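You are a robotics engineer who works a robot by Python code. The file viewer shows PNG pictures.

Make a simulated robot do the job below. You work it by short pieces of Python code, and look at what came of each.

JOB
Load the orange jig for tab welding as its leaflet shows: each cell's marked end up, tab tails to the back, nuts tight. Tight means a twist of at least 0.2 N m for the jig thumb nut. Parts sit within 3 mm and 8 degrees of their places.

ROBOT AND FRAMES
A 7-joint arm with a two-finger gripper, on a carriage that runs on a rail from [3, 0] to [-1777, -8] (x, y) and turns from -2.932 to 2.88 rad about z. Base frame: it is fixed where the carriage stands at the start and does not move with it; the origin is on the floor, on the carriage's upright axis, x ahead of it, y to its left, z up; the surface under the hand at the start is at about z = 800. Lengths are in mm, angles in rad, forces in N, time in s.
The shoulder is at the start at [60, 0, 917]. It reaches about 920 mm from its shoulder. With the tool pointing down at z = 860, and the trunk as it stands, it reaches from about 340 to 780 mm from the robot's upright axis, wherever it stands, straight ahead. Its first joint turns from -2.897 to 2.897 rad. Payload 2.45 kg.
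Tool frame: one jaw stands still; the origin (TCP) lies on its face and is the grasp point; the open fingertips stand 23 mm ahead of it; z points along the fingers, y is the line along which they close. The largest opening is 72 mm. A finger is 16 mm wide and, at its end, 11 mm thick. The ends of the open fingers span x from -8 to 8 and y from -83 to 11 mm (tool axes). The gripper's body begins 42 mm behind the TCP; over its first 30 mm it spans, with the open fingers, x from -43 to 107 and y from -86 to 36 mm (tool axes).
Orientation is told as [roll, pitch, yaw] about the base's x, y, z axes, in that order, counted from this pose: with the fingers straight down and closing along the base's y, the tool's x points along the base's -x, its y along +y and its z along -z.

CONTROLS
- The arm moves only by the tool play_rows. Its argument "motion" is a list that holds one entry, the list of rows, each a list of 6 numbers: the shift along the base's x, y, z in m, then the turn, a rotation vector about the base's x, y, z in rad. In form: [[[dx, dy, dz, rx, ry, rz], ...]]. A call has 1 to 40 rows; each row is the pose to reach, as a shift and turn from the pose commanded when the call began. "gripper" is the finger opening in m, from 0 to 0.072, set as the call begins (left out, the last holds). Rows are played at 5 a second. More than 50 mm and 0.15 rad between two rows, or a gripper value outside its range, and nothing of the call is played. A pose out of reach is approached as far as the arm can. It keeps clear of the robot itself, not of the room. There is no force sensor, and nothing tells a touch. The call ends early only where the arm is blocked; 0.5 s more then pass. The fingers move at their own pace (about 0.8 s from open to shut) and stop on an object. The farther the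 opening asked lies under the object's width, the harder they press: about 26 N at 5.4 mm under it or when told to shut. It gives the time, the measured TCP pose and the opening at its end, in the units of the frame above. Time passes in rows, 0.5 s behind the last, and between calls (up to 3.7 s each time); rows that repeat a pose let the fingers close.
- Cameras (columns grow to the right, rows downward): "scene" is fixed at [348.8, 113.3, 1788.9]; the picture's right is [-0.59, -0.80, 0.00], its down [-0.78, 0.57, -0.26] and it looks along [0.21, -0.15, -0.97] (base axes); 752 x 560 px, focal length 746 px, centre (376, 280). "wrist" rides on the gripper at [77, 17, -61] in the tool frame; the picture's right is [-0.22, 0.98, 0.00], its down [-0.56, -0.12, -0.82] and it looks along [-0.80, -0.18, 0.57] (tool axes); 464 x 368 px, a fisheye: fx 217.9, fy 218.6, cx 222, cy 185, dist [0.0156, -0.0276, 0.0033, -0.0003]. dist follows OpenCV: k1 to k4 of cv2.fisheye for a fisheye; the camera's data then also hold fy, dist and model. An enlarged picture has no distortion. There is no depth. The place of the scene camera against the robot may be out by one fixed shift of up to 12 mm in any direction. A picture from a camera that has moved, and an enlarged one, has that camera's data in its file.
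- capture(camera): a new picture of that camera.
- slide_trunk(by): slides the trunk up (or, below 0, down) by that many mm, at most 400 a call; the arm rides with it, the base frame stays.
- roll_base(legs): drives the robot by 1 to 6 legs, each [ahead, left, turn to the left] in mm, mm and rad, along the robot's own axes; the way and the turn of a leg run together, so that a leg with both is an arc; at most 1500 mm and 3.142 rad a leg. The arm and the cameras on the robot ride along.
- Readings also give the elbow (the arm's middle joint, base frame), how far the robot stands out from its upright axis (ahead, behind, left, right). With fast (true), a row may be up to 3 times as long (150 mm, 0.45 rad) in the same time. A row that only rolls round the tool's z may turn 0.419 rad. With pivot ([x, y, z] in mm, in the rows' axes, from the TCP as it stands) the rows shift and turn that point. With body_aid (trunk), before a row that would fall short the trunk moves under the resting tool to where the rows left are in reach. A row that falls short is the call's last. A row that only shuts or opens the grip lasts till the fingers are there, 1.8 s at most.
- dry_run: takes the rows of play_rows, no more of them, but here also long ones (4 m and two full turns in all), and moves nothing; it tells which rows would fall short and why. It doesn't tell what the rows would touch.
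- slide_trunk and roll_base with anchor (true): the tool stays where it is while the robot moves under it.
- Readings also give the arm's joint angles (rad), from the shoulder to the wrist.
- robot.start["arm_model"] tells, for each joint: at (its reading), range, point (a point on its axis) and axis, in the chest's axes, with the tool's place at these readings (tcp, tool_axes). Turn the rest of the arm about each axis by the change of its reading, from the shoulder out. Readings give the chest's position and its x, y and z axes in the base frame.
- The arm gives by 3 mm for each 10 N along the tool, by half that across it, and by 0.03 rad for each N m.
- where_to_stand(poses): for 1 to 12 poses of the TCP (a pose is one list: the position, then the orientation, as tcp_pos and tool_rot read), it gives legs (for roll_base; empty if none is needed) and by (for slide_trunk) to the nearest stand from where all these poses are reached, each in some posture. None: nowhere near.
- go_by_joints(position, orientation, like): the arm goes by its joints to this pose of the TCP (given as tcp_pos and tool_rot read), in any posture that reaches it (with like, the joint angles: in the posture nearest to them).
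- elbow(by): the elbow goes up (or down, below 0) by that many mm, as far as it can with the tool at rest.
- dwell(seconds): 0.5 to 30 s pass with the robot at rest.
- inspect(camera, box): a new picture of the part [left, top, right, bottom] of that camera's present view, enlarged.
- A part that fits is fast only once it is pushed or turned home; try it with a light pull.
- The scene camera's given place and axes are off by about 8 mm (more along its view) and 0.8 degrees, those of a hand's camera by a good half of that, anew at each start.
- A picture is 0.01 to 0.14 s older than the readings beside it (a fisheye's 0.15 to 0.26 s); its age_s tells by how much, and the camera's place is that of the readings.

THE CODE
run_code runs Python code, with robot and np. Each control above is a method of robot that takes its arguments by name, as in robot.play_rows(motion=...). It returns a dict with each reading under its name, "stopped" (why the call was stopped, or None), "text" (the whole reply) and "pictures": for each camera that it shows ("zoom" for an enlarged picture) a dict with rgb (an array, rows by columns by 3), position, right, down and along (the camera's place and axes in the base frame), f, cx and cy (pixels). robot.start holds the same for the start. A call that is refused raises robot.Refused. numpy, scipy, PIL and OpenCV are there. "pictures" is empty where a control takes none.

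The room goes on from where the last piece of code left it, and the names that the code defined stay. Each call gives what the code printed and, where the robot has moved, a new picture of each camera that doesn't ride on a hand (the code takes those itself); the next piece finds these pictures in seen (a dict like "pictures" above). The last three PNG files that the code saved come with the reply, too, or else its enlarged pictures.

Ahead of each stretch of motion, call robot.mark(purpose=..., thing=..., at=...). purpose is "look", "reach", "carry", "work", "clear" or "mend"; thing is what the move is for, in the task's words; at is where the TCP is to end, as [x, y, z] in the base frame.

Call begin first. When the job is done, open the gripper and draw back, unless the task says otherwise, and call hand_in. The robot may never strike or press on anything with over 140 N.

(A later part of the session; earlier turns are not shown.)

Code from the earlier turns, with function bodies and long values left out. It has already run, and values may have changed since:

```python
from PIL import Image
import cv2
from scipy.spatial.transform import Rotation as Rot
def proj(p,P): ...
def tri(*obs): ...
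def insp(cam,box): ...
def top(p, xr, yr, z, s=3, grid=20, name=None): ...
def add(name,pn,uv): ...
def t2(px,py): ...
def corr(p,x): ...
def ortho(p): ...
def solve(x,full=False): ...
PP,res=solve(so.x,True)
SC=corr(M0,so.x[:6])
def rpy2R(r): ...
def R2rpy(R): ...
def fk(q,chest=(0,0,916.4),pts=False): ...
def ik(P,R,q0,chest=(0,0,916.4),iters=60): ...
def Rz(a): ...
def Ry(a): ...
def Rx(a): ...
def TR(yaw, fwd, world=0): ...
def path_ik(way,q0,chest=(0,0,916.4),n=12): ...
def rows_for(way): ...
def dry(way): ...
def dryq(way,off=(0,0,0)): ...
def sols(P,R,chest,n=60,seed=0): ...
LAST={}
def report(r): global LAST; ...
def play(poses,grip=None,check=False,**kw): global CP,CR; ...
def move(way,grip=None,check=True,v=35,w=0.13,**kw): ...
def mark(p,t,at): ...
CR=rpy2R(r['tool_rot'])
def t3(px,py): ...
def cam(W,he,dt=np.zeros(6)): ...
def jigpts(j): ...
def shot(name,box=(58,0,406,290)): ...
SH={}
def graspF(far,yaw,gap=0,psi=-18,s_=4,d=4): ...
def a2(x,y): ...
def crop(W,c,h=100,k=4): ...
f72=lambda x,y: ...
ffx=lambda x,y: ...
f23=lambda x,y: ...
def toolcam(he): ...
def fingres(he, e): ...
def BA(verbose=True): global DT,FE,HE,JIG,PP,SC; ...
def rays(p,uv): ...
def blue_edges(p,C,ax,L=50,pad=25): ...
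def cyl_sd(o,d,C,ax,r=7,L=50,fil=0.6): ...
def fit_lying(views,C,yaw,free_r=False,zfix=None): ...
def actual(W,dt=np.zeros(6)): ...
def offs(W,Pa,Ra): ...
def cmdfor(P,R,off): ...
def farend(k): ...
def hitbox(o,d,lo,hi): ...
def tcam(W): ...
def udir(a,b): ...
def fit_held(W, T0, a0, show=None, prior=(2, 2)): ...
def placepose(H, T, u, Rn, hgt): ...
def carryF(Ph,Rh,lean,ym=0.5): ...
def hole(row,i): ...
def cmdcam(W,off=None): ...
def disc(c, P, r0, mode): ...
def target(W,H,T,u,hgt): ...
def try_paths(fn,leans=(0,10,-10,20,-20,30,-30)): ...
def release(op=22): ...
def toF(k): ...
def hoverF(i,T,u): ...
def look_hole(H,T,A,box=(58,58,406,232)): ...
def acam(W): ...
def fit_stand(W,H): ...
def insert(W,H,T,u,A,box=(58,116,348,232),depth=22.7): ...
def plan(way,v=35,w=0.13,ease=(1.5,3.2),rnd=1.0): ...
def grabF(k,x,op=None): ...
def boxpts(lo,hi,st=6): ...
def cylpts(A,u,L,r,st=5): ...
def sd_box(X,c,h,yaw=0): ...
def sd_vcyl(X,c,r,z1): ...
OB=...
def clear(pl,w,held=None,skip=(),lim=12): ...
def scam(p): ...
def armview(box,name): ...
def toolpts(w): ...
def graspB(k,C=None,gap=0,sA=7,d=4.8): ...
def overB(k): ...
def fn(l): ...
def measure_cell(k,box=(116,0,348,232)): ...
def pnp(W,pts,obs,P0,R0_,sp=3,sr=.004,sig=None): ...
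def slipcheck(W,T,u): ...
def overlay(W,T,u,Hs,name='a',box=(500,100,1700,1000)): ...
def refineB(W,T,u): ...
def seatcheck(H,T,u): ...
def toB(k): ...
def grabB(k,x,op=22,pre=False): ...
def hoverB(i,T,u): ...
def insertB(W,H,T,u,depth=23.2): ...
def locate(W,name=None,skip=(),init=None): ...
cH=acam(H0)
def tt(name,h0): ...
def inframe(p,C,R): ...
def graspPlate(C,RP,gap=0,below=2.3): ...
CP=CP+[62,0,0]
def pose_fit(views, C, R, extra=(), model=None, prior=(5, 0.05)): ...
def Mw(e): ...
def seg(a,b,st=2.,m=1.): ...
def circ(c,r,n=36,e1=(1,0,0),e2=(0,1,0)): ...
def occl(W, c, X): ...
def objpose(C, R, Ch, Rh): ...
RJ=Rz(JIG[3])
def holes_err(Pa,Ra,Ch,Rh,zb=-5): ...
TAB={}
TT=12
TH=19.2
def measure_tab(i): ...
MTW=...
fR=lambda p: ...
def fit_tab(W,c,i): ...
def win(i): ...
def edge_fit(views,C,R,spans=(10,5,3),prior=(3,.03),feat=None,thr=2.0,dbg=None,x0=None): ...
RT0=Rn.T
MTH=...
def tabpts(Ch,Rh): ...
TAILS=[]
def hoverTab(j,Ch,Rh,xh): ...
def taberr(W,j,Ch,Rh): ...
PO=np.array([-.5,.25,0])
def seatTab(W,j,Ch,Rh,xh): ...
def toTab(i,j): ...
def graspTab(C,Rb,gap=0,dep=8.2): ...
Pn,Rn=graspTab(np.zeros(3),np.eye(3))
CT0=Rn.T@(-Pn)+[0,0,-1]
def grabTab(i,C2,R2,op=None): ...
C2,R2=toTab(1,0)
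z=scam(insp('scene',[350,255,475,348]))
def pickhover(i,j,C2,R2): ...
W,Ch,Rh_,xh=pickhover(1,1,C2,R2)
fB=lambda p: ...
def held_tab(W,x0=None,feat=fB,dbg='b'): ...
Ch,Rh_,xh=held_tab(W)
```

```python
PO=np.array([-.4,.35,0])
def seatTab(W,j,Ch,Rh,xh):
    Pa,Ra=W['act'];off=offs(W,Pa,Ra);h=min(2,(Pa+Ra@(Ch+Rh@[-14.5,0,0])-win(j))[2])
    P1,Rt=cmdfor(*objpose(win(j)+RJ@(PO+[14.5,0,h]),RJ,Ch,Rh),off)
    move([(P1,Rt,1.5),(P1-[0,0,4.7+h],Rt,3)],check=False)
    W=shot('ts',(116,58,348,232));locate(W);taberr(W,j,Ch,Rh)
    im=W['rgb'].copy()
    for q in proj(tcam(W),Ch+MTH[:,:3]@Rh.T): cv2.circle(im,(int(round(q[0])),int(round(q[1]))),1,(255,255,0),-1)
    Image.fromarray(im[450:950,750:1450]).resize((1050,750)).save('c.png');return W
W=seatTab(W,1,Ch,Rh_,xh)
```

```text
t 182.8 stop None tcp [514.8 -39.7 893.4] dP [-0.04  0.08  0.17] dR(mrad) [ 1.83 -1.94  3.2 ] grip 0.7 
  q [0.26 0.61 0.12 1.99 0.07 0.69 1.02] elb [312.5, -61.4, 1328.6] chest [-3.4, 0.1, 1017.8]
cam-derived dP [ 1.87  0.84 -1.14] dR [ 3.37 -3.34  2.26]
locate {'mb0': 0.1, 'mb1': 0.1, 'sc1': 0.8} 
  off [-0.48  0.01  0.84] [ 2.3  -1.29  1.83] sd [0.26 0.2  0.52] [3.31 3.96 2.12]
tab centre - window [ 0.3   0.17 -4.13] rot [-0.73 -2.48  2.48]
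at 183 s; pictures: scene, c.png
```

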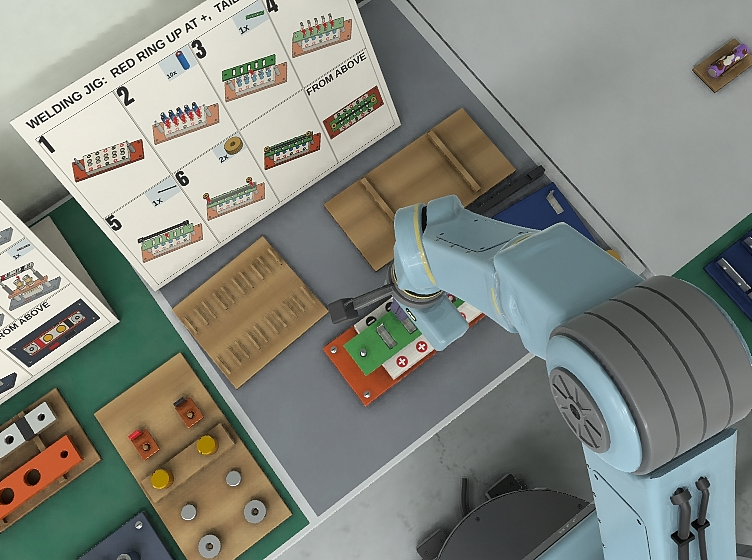

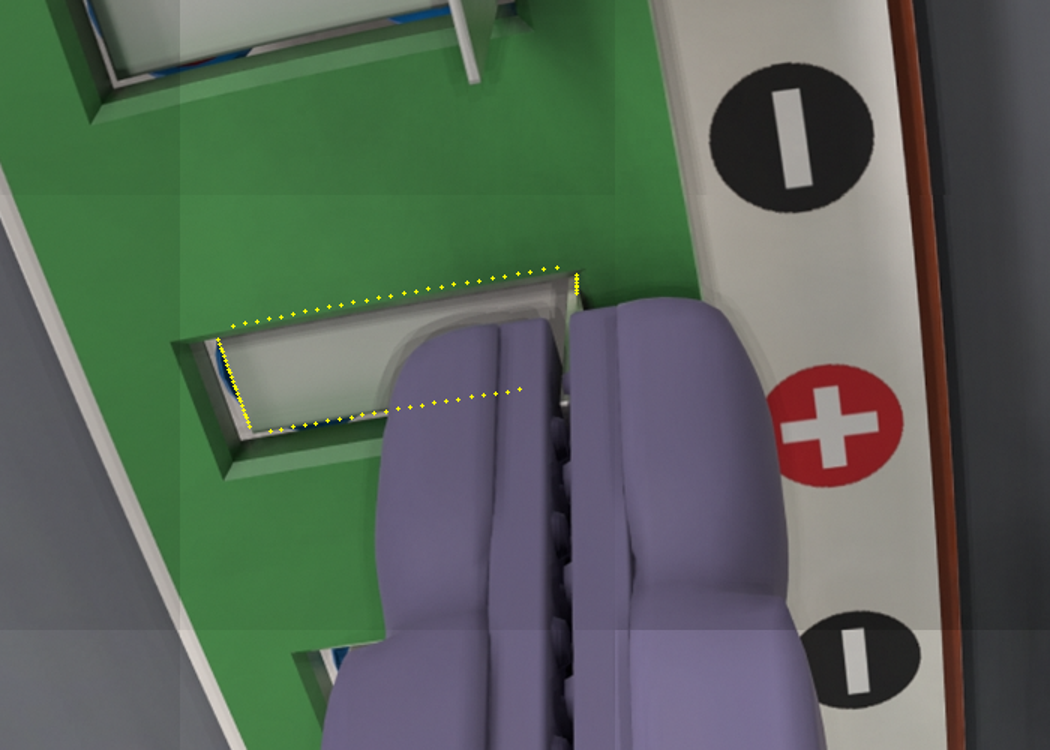

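```python
def pickhover(i,j,C2,R2):
    assert np.linalg.norm(C2-TAB[i][0])<3.5,'tab moved?'
    Rb=Rz(-6.1+0.5*(Rot.from_matrix(R2).as_euler('ZXY',degrees=True)[0]+6.1));C=C2.copy();C[2]=(C2[2]+805.6)/2
    P,R=graspTab(C,Rb,gap=0.3)
    mark('reach','tab',P)
    move([(P+Rb@[1.5,0,8],R,7),(P,R,5)],check=False)
    play([(CP,CR)],grip=0)
    assert LAST['grip_width']<2.5
    W=hoverTab(j,CT0+[0,-.3,.6],RT0,None);locate(W);Ch,Rh,xh=held_tab(W);taberr(W,j,Ch,Rh)
    top(inframe(acam(W),win(j)+RJ@PO,RJ),(-30,30),(-20,45),0,s=10,grid=5,name='a')
    return W,Ch,Rh,xh
def fit_tab(W,c,i):
    C,Rb=TAB[i];C2,R2=edge_fit([(W,c,MTW)],C,Rb,spans=(14,8,4,3),prior=(2,.004),feat=fR,dbg='c')
    print('tab seen',Rb.T@(C2-C),Rot.from_matrix(R2@Rb.T).as_rotvec()*1000)
    assert SHOWN(W,c,C2,R2)>0.7,'poor tab fit';return C2,R2
def SHOWN(W,c,C,R):
    X=C+np.array([[x,y,0] for x in np.arange(-27,-8,2) for y in(-3.5,0,3.5)])@R.T;uv=proj(c,X).round().astype(int)
    px=W['rgb'][uv[:,1],uv[:,0]].astype(float);f=(px[:,0]>0.85*px[:,2]).mean();print('bright share',f);return f
C2,R2=toTab(2,1)
W,Ch,Rh_,xh=pickhover(2,2,C2,R2)
```

```text
t 183.6 stop None tcp [514.7 -39.7 893.3] dP [-0.14  0.08  0.07] dR(mrad) [ 1.83 -1.94  3.2 ] grip 9.9 
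  q [0.26 0.61 0.12 1.99 0.07 0.69 1.02] elb [312.5, -61.4, 1328.6] chest [-3.4, 0.1, 1017.8]
clearance {('fing', 'posts'): (13.4, 5), ('fing', 'blue'): (3.9, 14), ('fing', 'cells'): (10.5, 0), ('fing', 'gplate'): (4.3, 0), ('fing', 'tails'): (0.3, 0)} rows 15
t 186.9 stop None tcp [ 534.6 -320.2  853.1] dP [ 0.29 -1.26 -1.  ] dR(mrad) [ 2.55 -0.27  2.26] grip 9.9 
  q [ 0.67  0.9   0.04  1.48 -0.08  1.03  0.62] elb [325.3, -213.1, 1239.2] chest [-3.4, 0.1, 1017.5]
cam-derived dP [ 0.48 -1.   -0.96] dR [ 2.49 -1.72  2.11]
edge_fit d [0.87 0.6  0.51] [ 1.31  1.93 -1.6 ] sd [0.13 0.18 0.4 ] [3.87 3.07 3.01] n 84 med px 0.25
tab seen [0.81 0.69 0.51] [ 1.31  1.93 -1.6 ]
bright share 1.0
t 188.3 stop None tcp [ 533.2 -319.3  838.3] dP [ 0.2  -1.2  -1.05] dR(mrad) [ 2.55 -0.27  3.06] grip 9.9 
  q [ 0.67  0.92  0.04  1.49 -0.07  0.99  0.63] elb [330.7, -215.4, 1229.9] chest [-3.4, 0.1, 1017.5]
t 189.1 stop None tcp [ 533.2 -319.2  838.4] dP [ 0.2  -1.1  -0.95] dR(mrad) [ 2.55 -0.27  3.06] grip 0.6 
  q [ 0.67  0.92  0.04  1.49 -0.07  0.99  0.63] elb [330.7, -215.4, 1229.9] chest [-3.5, 0.1, 1017.5]
clearance {('held', 'table'): (7.1, 0), ('held', 'posts'): (11.7, 6), ('held', 'cells'): (9.0, 13), ('held', 'gplate'): (2.8, 13)} rows 14
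t 192.0 stop None tcp [515.4 -73.7 901.8] dP [ 0.64 -1.59 -0.01] dR(mrad) [ 2.55  1.97 -1.32] grip 0.6 
  q [0.32 0.61 0.1  1.96 0.05 0.75 0.94] elb [310.1, -78.0, 1330.0] chest [-3.5, 0.1, 1018.4]
cam-derived dP [ 1.06 -0.22 -0.79] dR [-0.06 -0.87  0.08]
locate {'mb0': 0.1, 'mb1': 0.1, 'mb2': 0.4, 'mb4': 0.2, 'sc1': 0.3} 
  off [ 0.21 -0.66  0.62] [ 2.11  0.26 -0.2 ] sd [0.28 0.18 0.23] [2.7  3.94 0.93]
edge_fit d [-0.46  0.09  0.2 ] [ 0.66  0.56 -0.73] sd [0.37 0.2  0.46] [5.27 7.3  5.04] n 59 med px 0.03
tab centre - window [ 0.59 -1.13  4.44] rot [2.67 0.74 0.65]
at 192 s; pictures: scene, c.png, b.png, a.png
```

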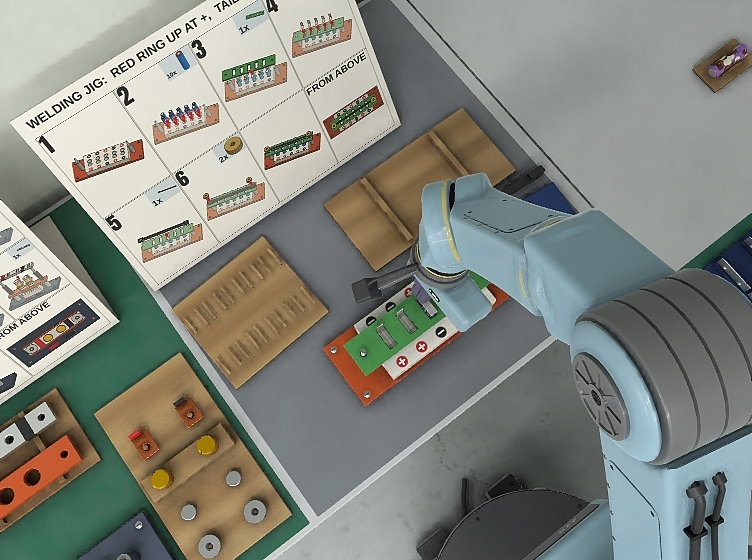

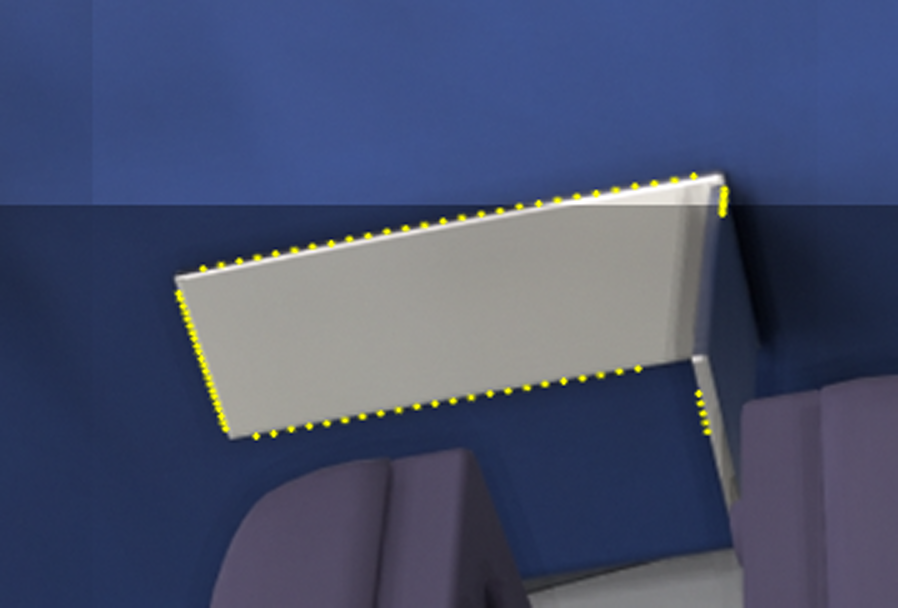

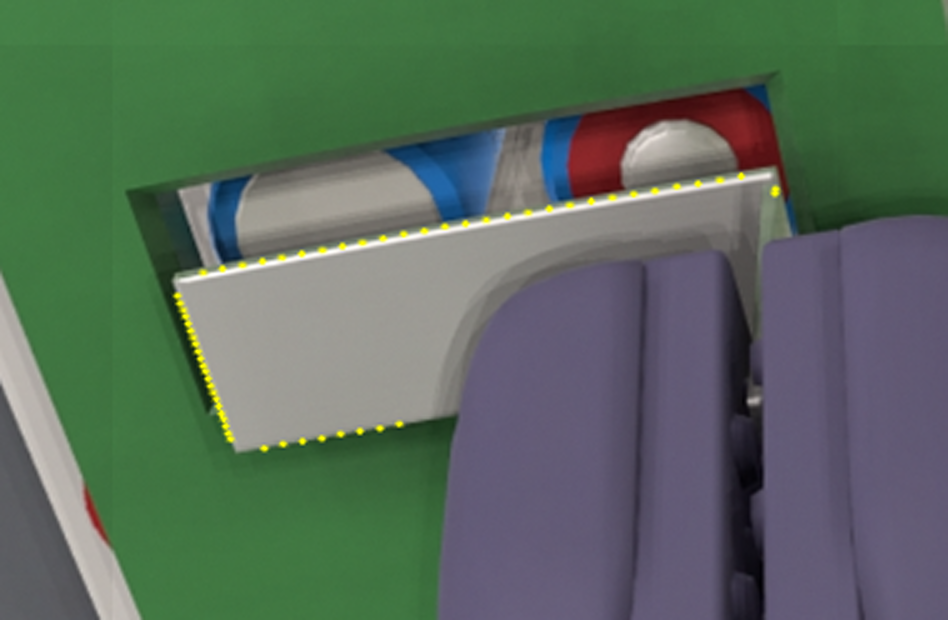

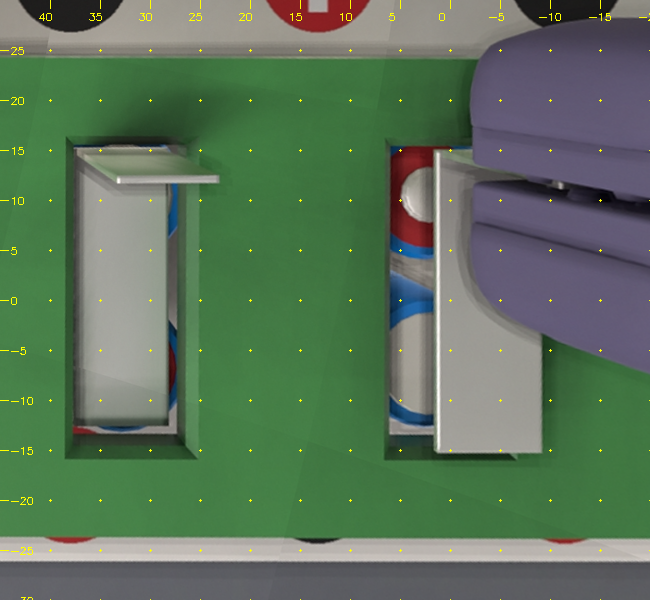

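```python
PO=np.array([-.3,.25,0])
W=seatTab(W,2,Ch,Rh_,xh)
```

```text
t 193.5 stop None tcp [513.6 -72.3 892.9] dP [-0.23 -1.64  0.21] dR(mrad) [ 5.22  2.72 -0.67] grip 0.6 
  q [0.31 0.62 0.1  1.97 0.07 0.72 0.94] elb [315.8, -78.8, 1325.1] chest [-2.5, 0.1, 1017.2]
cam-derived dP [ 0.55 -1.7  -0.36] dR [ 3.51 -1.53  0.03]
locate {'mb0': 0.1, 'mb1': 0.3, 'mb2': 0.5, 'mb3': 0.2, 'sc1': 0.7} 
  off [-0.27 -0.87  0.63] [3.39 0.33 0.31] sd [0.25 0.18 0.21] [2.97 3.94 1.05]
tab centre - window [-0.78  0.08 -4.69] rot [1.28 0.06 0.51]
at 194 s; pictures: scene, c.png
```

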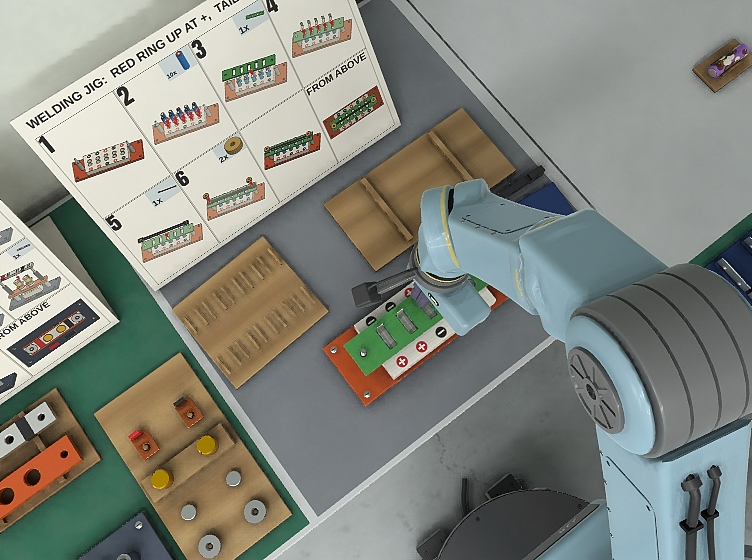

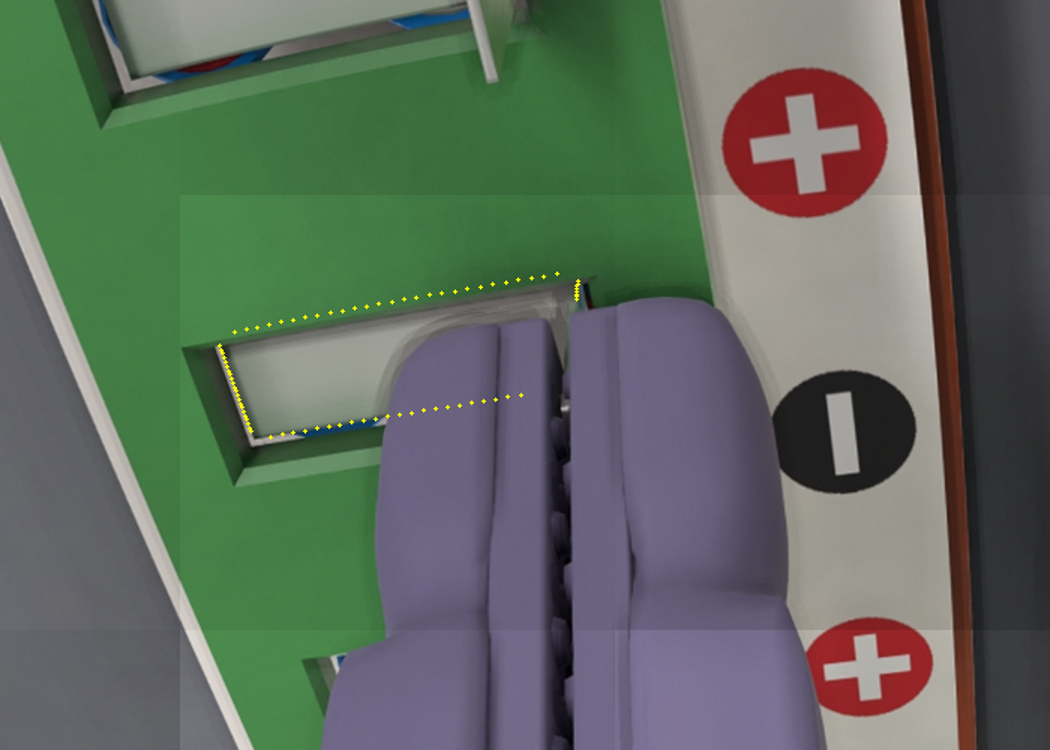

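```python
def toTab(i,j):
    mark('clear','tab',CP+[2,0,15]);play([(CP,CR)],grip=10);TAILS.append(j)
    P,R=graspTab(*TAB[i],gap=2.5);P=P+[0,0,15]
    way=[(CP+[1.5,0,3],CR,4),(CP+[3,-2,32],CR,20),(np.array([508,-205,926]),R),(P+[0,0,34],R),(P,R,12)]
    pl=plan(way);o=clear(pl,10,lim=15)
    assert o[('fing','posts')][0]>5 and o[('body','posts')][0]>5
    mark('reach','tab',P-[0,0,15]);play(pl,check=True)
    W,c=measure_tab(i);return fit_tab(W,c,i)
def hoverTab(j,Ch,Rh,xh):
    Pt,Rt=objpose(win(j)+RJ@[14.2,.8,3.5],RJ,Ch,Rh)
    way=[(CP+[0,0,40],CR,20),(np.array([505,-215,932]),Rt),(Pt+[0,-10,34],Rt),(Pt+[0,0,14],Rt,20),(Pt,Rt,8)]
    pl=plan(way);o=clear(pl,1,tabpts(Ch,Rh),skip=('blue',))
    assert o[('held','posts')][0]>6 and o[('held','tails')][0]>4 and o[('held','gplate')][0]>1.5
    mark('carry','tab',Pt-[0,0,8.5]);play(pl,check=True)
    W=shot('th',(58,0,348,232));return W
C2,R2=toTab(3,2)
P,R=graspTab(*TAB[3]);print({(pn,on):round(float(f(X@R.T+P).min()),1) for pn,X in toolpts(10).items() for on,f in OB.items() if f(X@R.T+P).min()<20})
assert min(OB['posts'](X@R.T+P).min() for X in toolpts(10).values())>4
W,Ch,Rh_,xh=pickhover(3,3,C2,R2)
```

```text
t 194.3 stop None tcp [513.7 -72.3 892.9] dP [-0.13 -1.64  0.21] dR(mrad) [ 5.22  2.72 -0.67] grip 9.9 
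  q [0.31 0.62 0.1  1.97 0.07 0.72 0.94] elb [315.8, -78.8, 1325.1] chest [-2.4, 0.1, 1017.1]
clearance {('fing', 'blue'): (3.9, 13), ('fing', 'cells'): (9.9, 0), ('fing', 'gplate'): (3.7, 0), ('fing', 'tails'): (-0.9, 0)} rows 14
t 197.4 stop None tcp [ 493.9 -263.2  852.8] dP [-0.07  0.05 -1.3 ] dR(mrad) [1.65 0.81 3.47] grip 9.9 
  q [0.64 0.79 0.05 1.76 0.01 0.83 0.67] elb [311.6, -186.7, 1275.5] chest [-2.4, 0.1, 1016.8]
cam-derived dP [ 2.11 -1.29 -0.12] dR [ 3.49 -1.35  5.71]
edge_fit d [0.06 0.78 0.15] [ 1.44  1.83 -2.66] sd [0.13 0.18 0.4 ] [3.87 2.78 3.07] n 92 med px 0.24
tab seen [-0.02  0.78  0.15] [ 1.44  1.83 -2.66]
bright share 1.0
{('fing', 'table'): 14.1, ('fing', 'blue'): -11.1, ('body', 'posts'): 17.0}
t 198.7 stop None tcp [ 492.7 -262.6  838.1] dP [ 0.86 -0.36 -1.07] dR(mrad) [ 2.33 -2.22 -2.83] grip 9.9 
  q [0.65 0.81 0.05 1.77 0.03 0.79 0.67] elb [314.1, -190.3, 1272.6] chest [-2.5, 0.1, 1016.8]
t 199.5 stop None tcp [ 492.7 -262.7  838.1] dP [ 0.86 -0.46 -1.07] dR(mrad) [ 2.33 -2.22 -2.83] grip 0.8 
  q [0.65 0.81 0.05 1.77 0.03 0.79 0.67] elb [314.1, -190.3, 1272.6] chest [-2.5, 0.1, 1016.8]
clearance {('held', 'table'): (6.7, 0), ('held', 'cells'): (9.0, 12), ('held', 'gplate'): (2.8, 12)} rows 13
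t 202.2 stop None tcp [ 515.  -104.5  901.4] dP [ 0.37 -1.19 -0.41] dR(mrad) [6.55 1.99 0.68] grip 0.8 
  q [0.37 0.62 0.1  1.93 0.03 0.79 0.88] elb [306.5, -94.0, 1324.1] chest [-2.7, 0.2, 1017.8]
cam-derived dP [ 0.99 -0.5  -1.11] dR [ 4.15  1.66 -0.11]
locate {'mb1': 0.3, 'mb2': 0.3, 'mb3': 0.4, 'mb4': 0.4, 'sc1': 0.5} 
  off [-0.31 -0.5   1.34] [4.74 1.04 0.94] sd [0.29 0.23 0.23] [3.29 3.94 1.12]
edge_fit d [-0.57  0.22  0.63] [ 0.89  1.91 -0.05] sd [0.33 0.15 0.4 ] [5.24 7.36 4.87] n 61 med px 0.16
tab centre - window [-0.14 -0.12  4.74] rot [6.66 1.88 1.18]
at 202 s; pictures: scene, c.png, b.png, a.png
```

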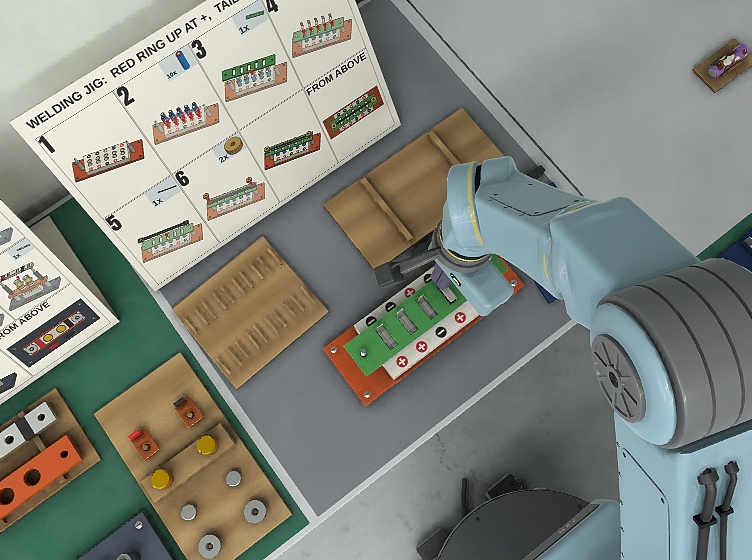

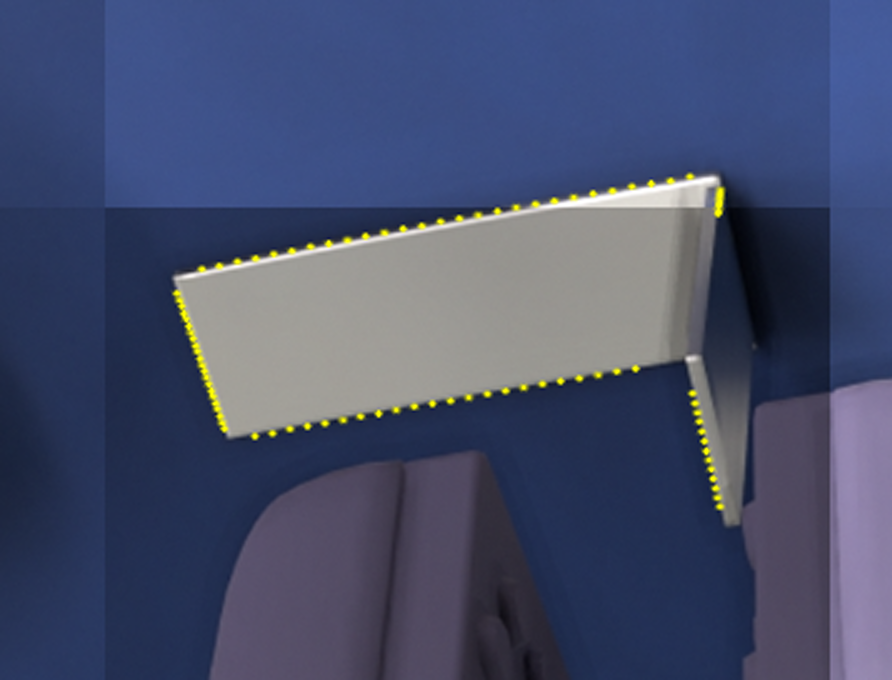

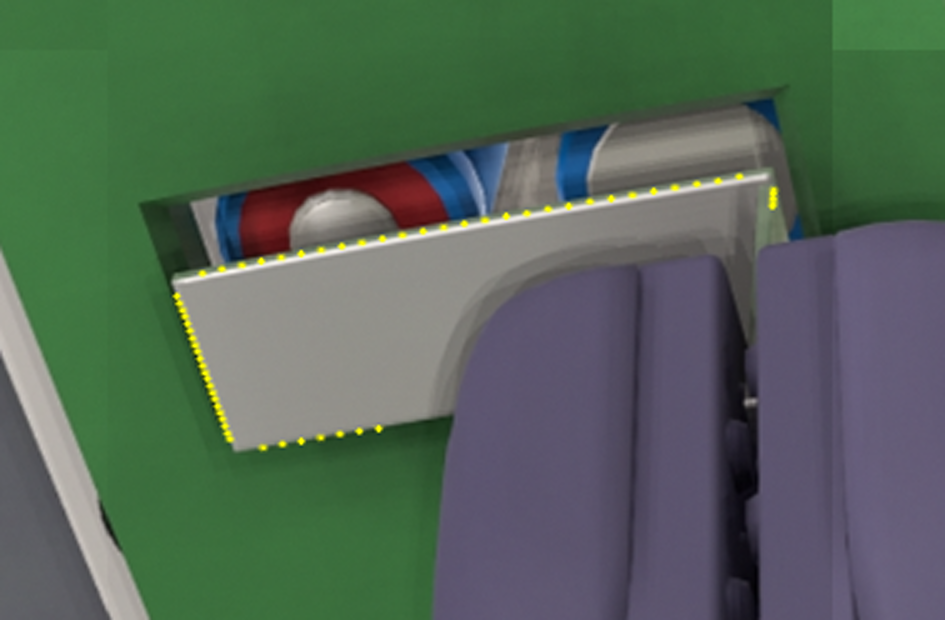

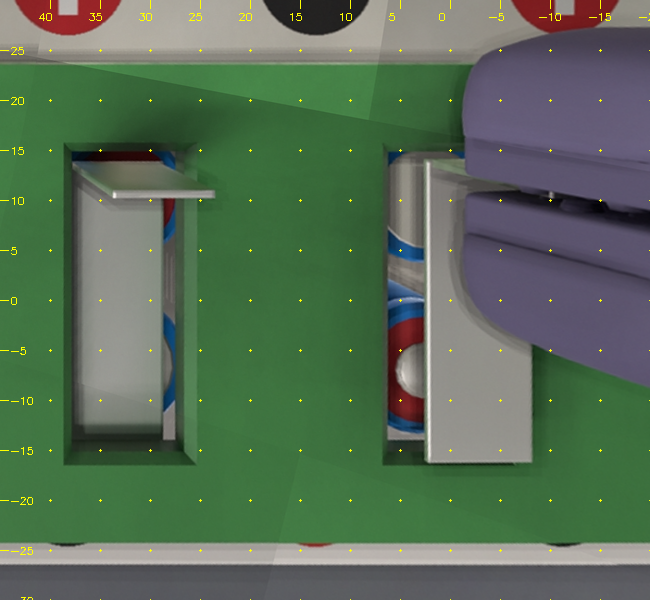

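```python
PO=np.array([-.55,.35,0])
W=seatTab(W,3,Ch,Rh_,xh)
```

```text
t 203.8 stop None tcp [ 513.8 -103.7  894.1] dP [-0.35 -1.06  1.68] dR(mrad) [ 4.24 -2.99  3.41] grip 0.8 
  q [0.37 0.63 0.1  1.94 0.04 0.75 0.88] elb [311.6, -95.4, 1322.0] chest [-2.8, 0.2, 1017.8]
cam-derived dP [ 1.72 -0.5   1.69] dR [ 3.67 -4.06  0.67]
locate {'mb1': 0.3, 'mb2': 0.3, 'mb3': 0.4, 'mb4': 0.4, 'sc1': 0.2} 
  off [-0.58 -0.31  0.99] [ 5.1  -1.72  1.11] sd [0.25 0.2  0.22] [3.29 3.94 1.06]
tab centre - window [-0.73  0.56 -5.09] rot [ 0.35 -2.77  0.16]
at 204 s; pictures: scene, c.png
```

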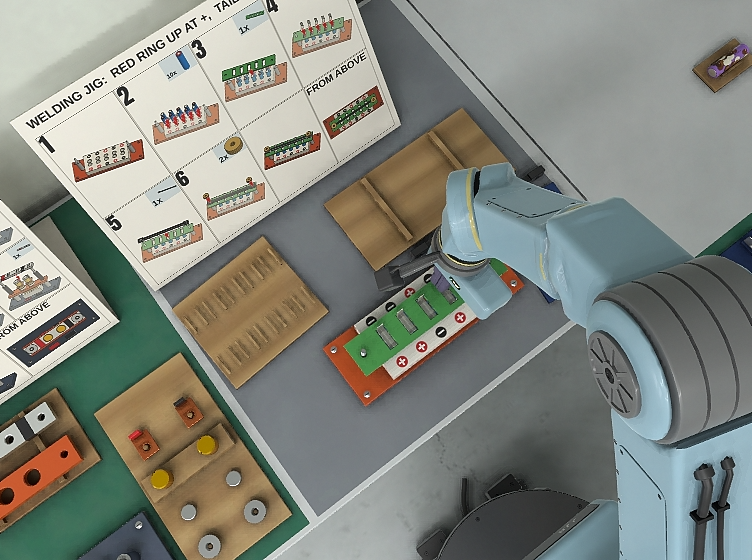

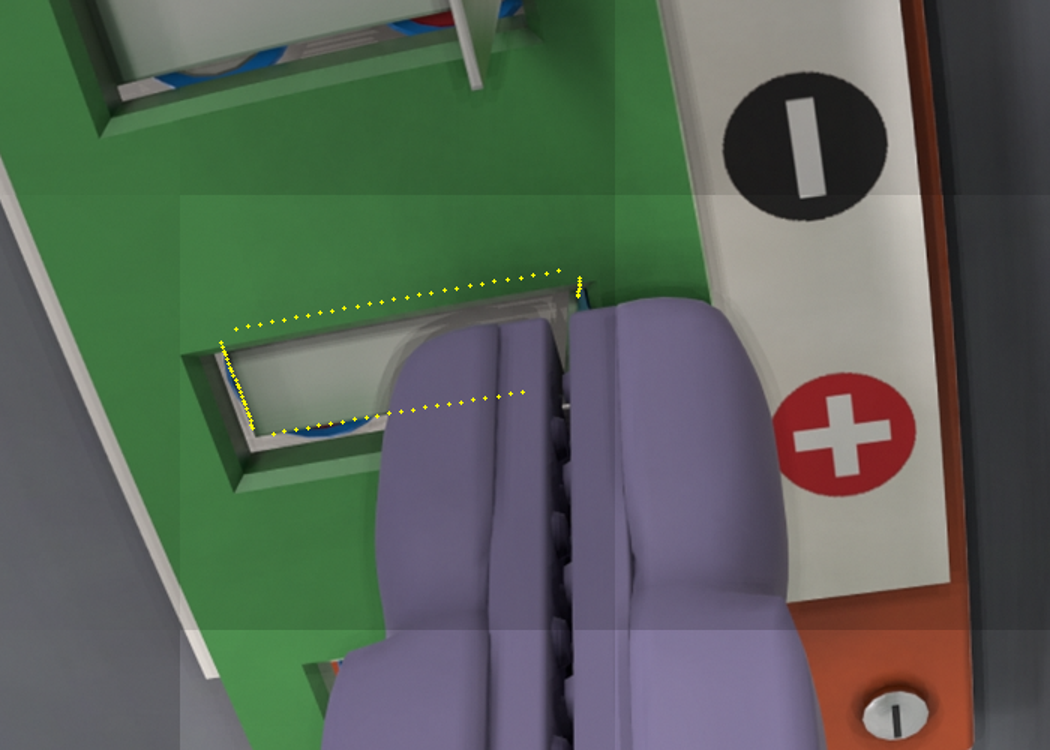

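```python
C2,R2=toTab(4,3)
W,Ch,Rh_,xh=pickhover(4,4,C2,R2)
```

```text
t 204.3 stop None tcp [ 514.8 -103.2  891.9] dP [ 0.65 -0.56 -0.52] dR(mrad) [ 4.23 -2.01  3.62] grip 10.0 
  q [0.37 0.63 0.1  1.94 0.05 0.75 0.88] elb [312.9, -97.0, 1325.9] chest [-2.8, 0.2, 1017.7]
clearance {('fing', 'blue'): (3.9, 13), ('fing', 'cells'): (9.6, 0), ('fing', 'gplate'): (3.4, 0), ('fing', 'tails'): (-0.8, 0)} rows 14
t 207.2 stop None tcp [ 490.8 -297.9  853.7] dP [ 0.46 -0.8  -0.4 ] dR(mrad) [4.74 1.47 4.68] grip 10.0 
  q [ 0.69  0.81  0.04  1.69 -0.02  0.9   0.61] elb [304.2, -204.5, 1268.8] chest [-2.8, 0.2, 1017.8]
cam-derived dP [ 1.46 -0.57 -0.74] dR [3.06 0.95 5.5 ]
edge_fit d [ 0.65  0.42 -1.42] [ 0.97  0.23 -1.93] sd [0.13 0.18 0.4 ] [3.87 2.97 3.01] n 85 med px 0.24
tab seen [ 0.6   0.48 -1.42] [ 0.97  0.23 -1.93]
bright share 1.0
t 208.7 stop None tcp [ 489.2 -296.1  838.1] dP [ 0.4   0.35 -0.29] dR(mrad) [4.74 1.47 5.65] grip 10.0 
  q [ 0.69  0.84  0.04  1.7  -0.    0.86  0.61] elb [311.1, -209.8, 1260.0] chest [-2.7, 0.2, 1017.8]
t 209.5 stop None tcp [ 489.1 -296.2  838.1] dP [ 0.3   0.25 -0.29] dR(mrad) [ 4.54 -0.48  5.23] grip 0.8 
  q [ 0.69  0.84  0.04  1.7  -0.    0.86  0.61] elb [311.1, -209.8, 1260.0] chest [-2.7, 0.2, 1017.8]
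clearance {('held', 'table'): (5.9, 0), ('held', 'cells'): (9.0, 12), ('held', 'gplate'): (2.8, 12)} rows 13
t 212.4 stop None tcp [ 513.6 -136.8  900. ] dP [-1.21 -1.49 -1.81] dR(mrad) [4.56 0.03 2.26] grip 0.8 
  q [0.43 0.64 0.09 1.89 0.02 0.82 0.81] elb [306.4, -109.5, 1320.1] chest [-2.7, 0.2, 1017.6]
cam-derived dP [ 1.16 -2.67 -1.65] dR [ 2.09 -2.37  0.64]
locate {'mb2': 0.1, 'mb3': 0.2, 'mb4': 0.1, 'sc1': 0.8} 
  off [-1.09 -0.96 -0.09] [ 2.3  -0.25  0.87] sd [0.29 0.26 0.29] [3.55 3.93 1.54]
edge_fit d [-0.16  0.09 -0.11] [ 0.88  0.16 -0.32] sd [0.37 0.2  0.46] [5.27 7.3  5.04] n 60 med px 0.02
tab centre - window [-1.   -0.41  4.09] rot [2.46 0.53 1.37]
at 212 s; pictures: scene, c.png, b.png, a.png
```

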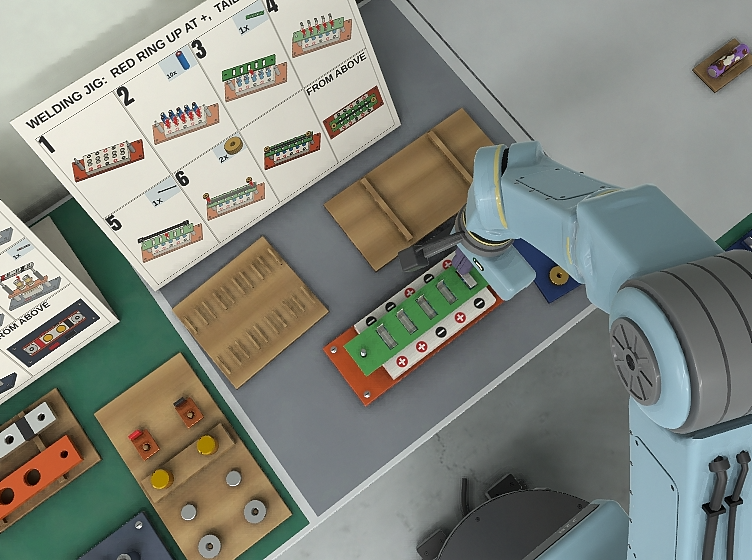

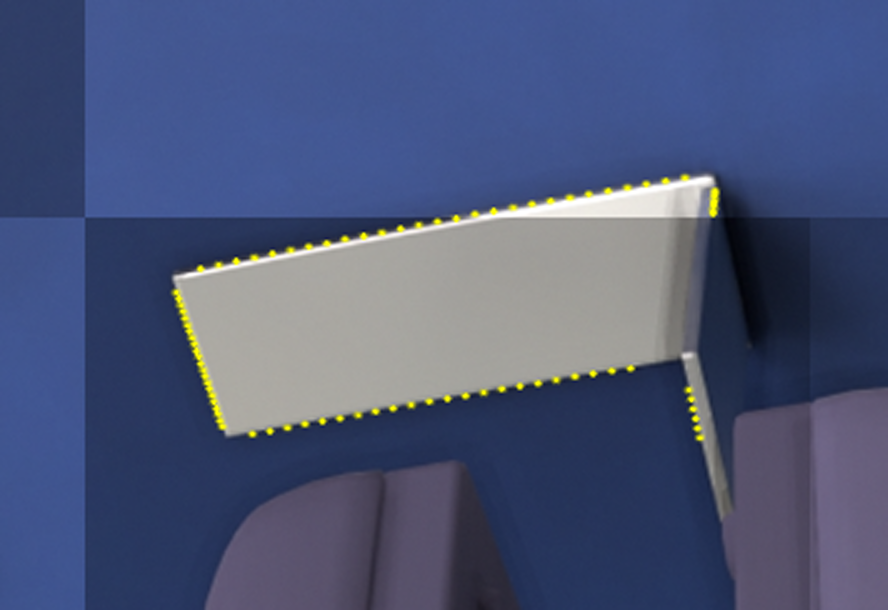

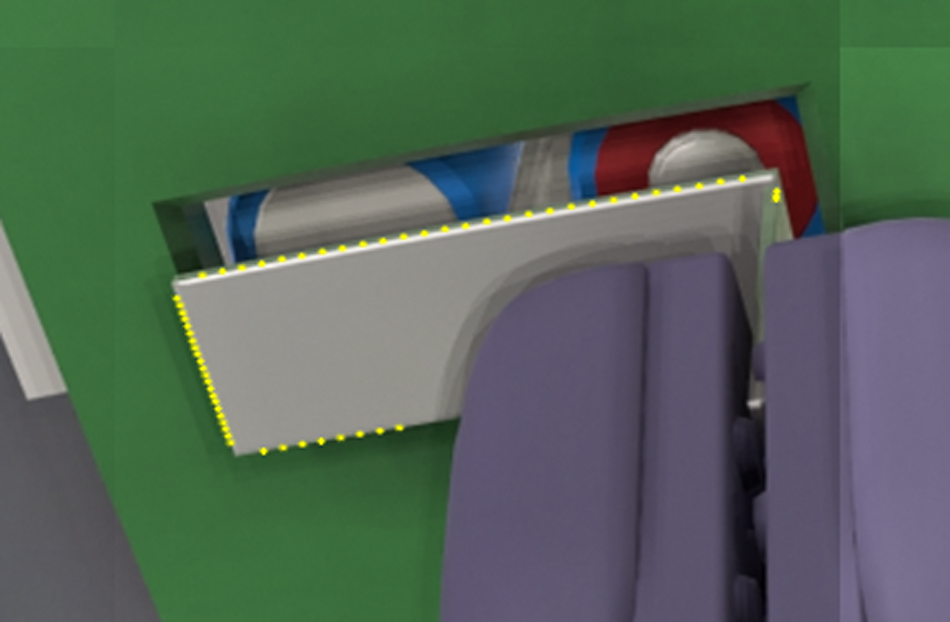

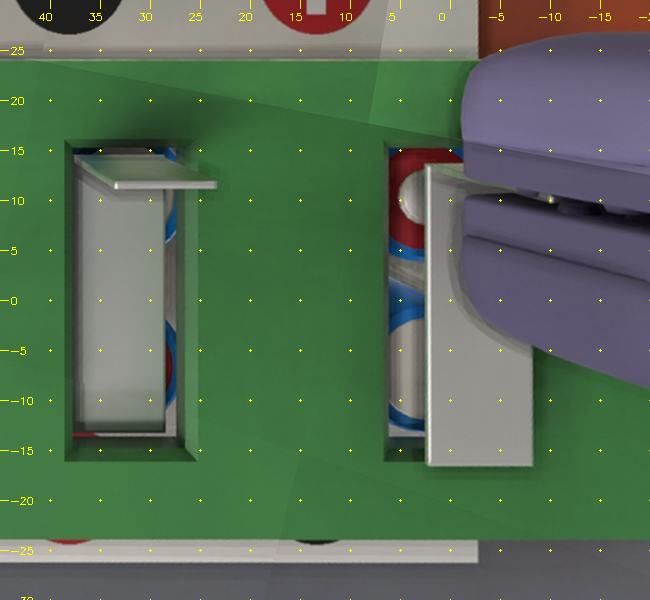

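```python
Wl=W
W=seatTab(W,4,Ch,Rh_,xh)
cP2=acam(SH['P2']);cP4=acam(SH['P4'])
Lf=tri((cH,*a2(722,490)),(cP2,*a2(1218,561)));Ln=tri((cH,*a2(720,527)),(cP2,*a2(1163,566)));print(Lf,Ln)
CB=(Lf[0]+Ln[0]+PP['barRf']+PP['barRn'])/4;ax=(Lf[0]+Ln[0]-PP['barRf']-PP['barRn'])/2;yawB=np.degrees(np.arctan2(-ax[0],ax[1]));print(CB,np.linalg.norm(ax),yawB)
RB=Rz(yawB)
ims=[top(inframe(p,CB,RB),(-22,22),(-125,125),0,s=6,grid=10) for p in(SC,cH,acam(Wl))]
# the face that looks at the robot
Rf=RB@np.array([[0,0,-1],[0,1,0],[1,0,0.]])
ims.append(top(inframe(cH,CB+RB@[-4.5,0,0],Rf),(-22,8),(-125,125),0,s=6,grid=5))
Image.fromarray(np.vstack(ims)).save('a.png')
Image.fromarray(cv2.resize(np.clip(SH['P0']['rgb'][560:1000,290:560].astype(float)*2,0,255).astype(np.uint8),None,fx=2.5,fy=2.5,interpolation=cv2.INTER_CUBIC)).save('b.png')
```

```text
t 213.9 stop None tcp [ 514.4 -134.1  894.4] dP [-0.83  0.39  1.37] dR(mrad) [7.02 0.58 3.62] grip 0.8 
  q [0.43 0.65 0.09 1.89 0.02 0.8  0.81] elb [310.6, -111.0, 1318.7] chest [-2.7, 0.2, 1017.6]
cam-derived dP [ 0.58 -0.9  -0.71] dR [ 5.43 -0.7   0.93]
locate {'mb2': 0.1, 'mb3': 0.1, 'mb4': 0.0, 'sc1': 0.9} 
  off [-0.62 -0.15  0.36] [3.97 0.17 1.38] sd [0.26 0.22 0.26] [3.51 3.93 1.48]
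tab centre - window [-0.08  1.21 -4.24] rot [1.67 0.41 0.51]
(array([ 581.63, -106.39,  816.97]), [0.36589655339535204, 0.3658965533953678]) (array([ 571.58, -106.01,  817.54]), [0.4169667610952786, 0.4169667610950768])
[ 572.36 -218.04  817.29] 223.833747847452 -2.169507735837591
at 214 s; pictures: scene, c.png, a.png, b.png
```

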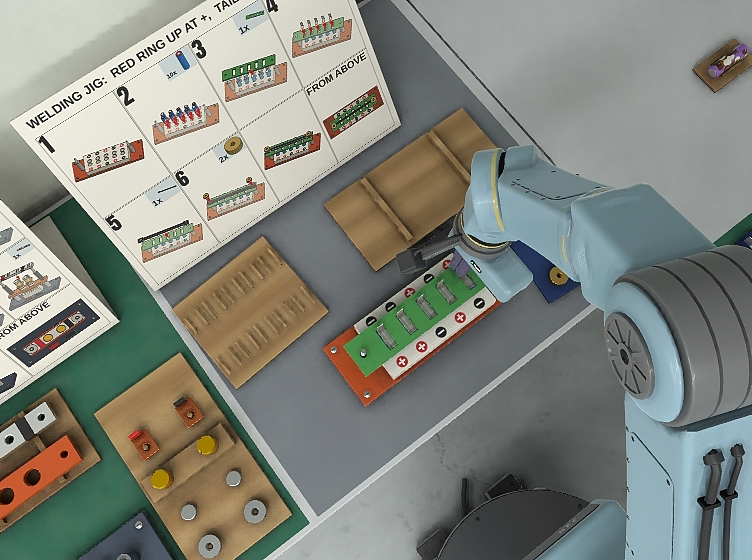

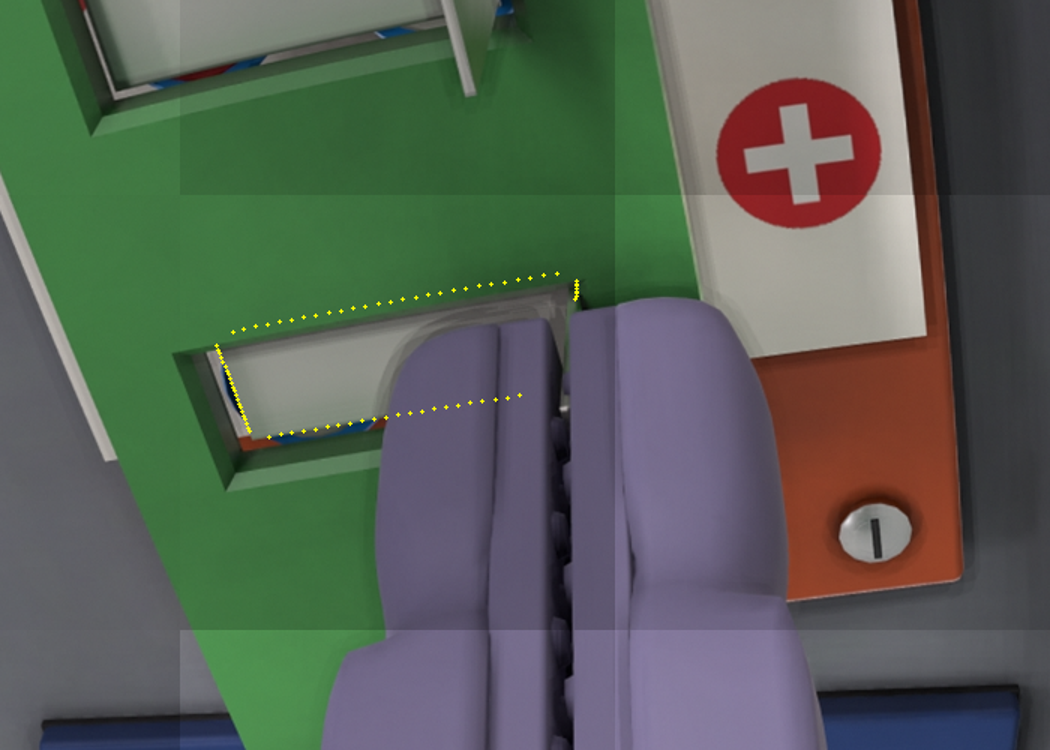

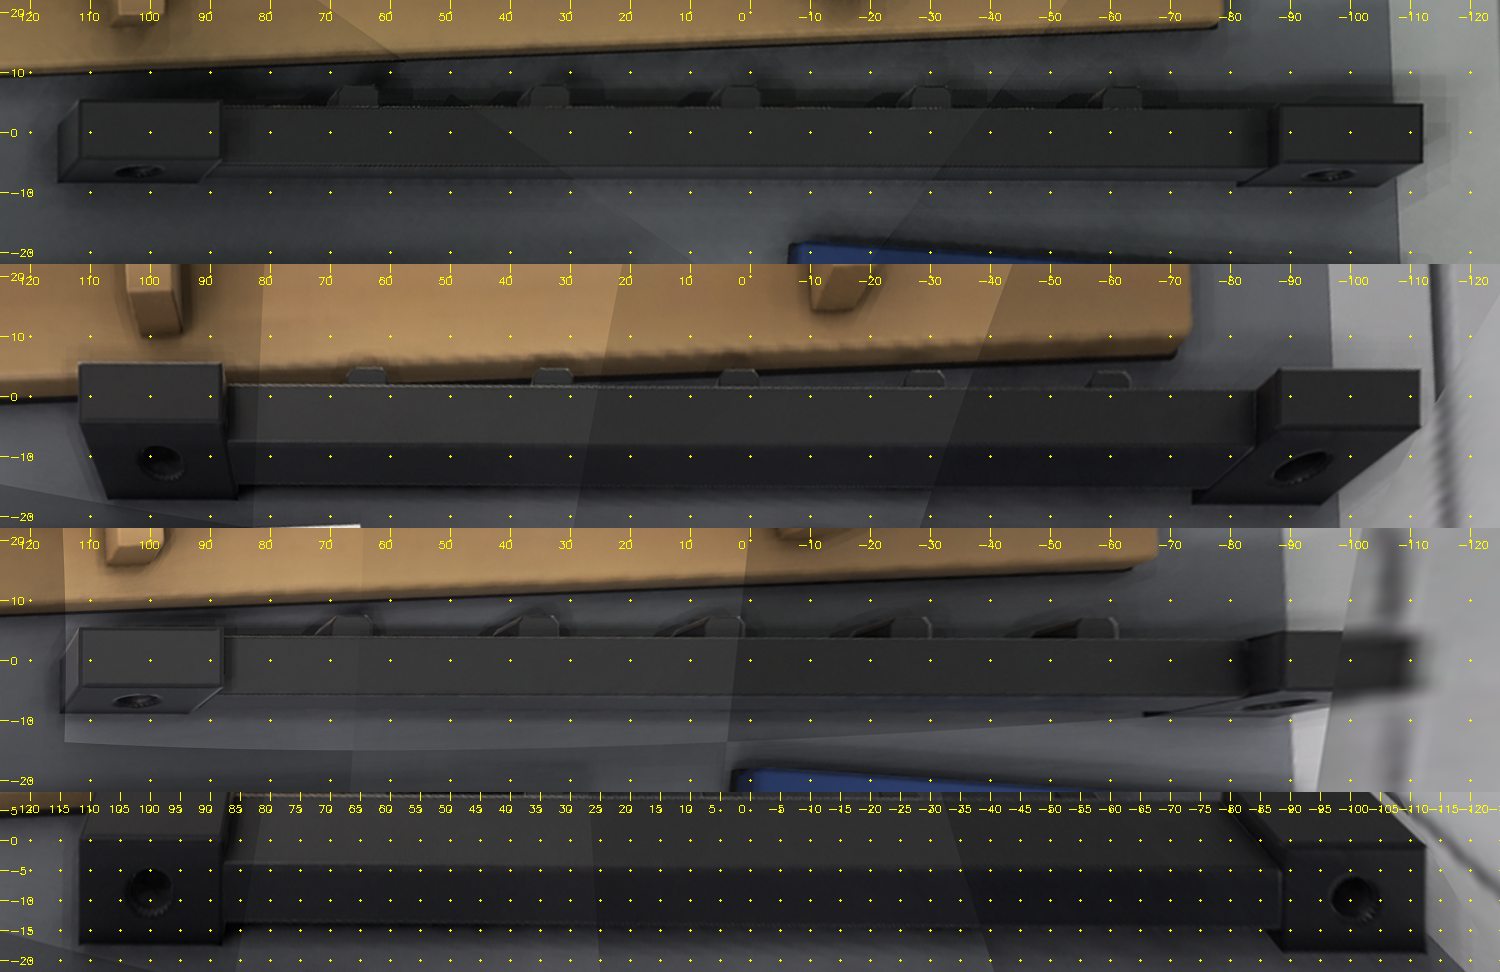

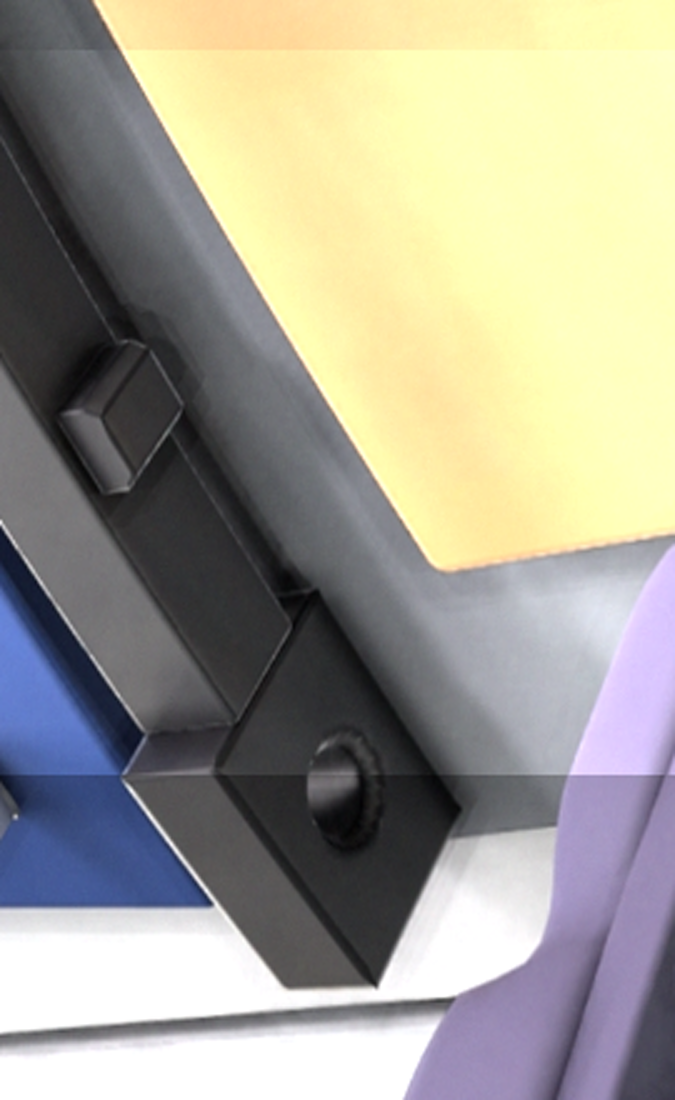

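```python
for nm,h,p in[('L near-left top',(761,437),(1283,575)),('L near-right top',(797,433),(1293,613)),('R near-left top',(1322,375),(1238,941)),('R near-right top',(1354,372),(1243,962)),('base near-left',(514,543),(1252,246))]:
    print(nm,tri((cH,*a2(*h)),(cP2,*a2(*p))))
Image.fromarray(np.hstack([top(p,(580,725),(-260,-100),814.5,s=4.5,grid=10) for p in(SC,cH)])).save('a.png')
```

```text
L near-left top (array([ 595.88, -113.89,  813.95]), [1.2936051991202844, 1.293605199120428])
L near-right top (array([ 597.27, -122.  ,  813.7 ]), [0.2793928812803202, 0.2793928812802137])
R near-left top (array([ 596.44, -233.97,  813.03]), [0.8109466658275573, 0.8109466658276582])
R near-right top (array([ 597.84, -242.13,  813.66]), [0.2515142701542668, 0.2515142701543355])
base near-left (array([591.14, -53.1 , 803.7 ]), [0.6198252806026353, 0.6198252806026829])
at 214 s; pictures: a.png
```

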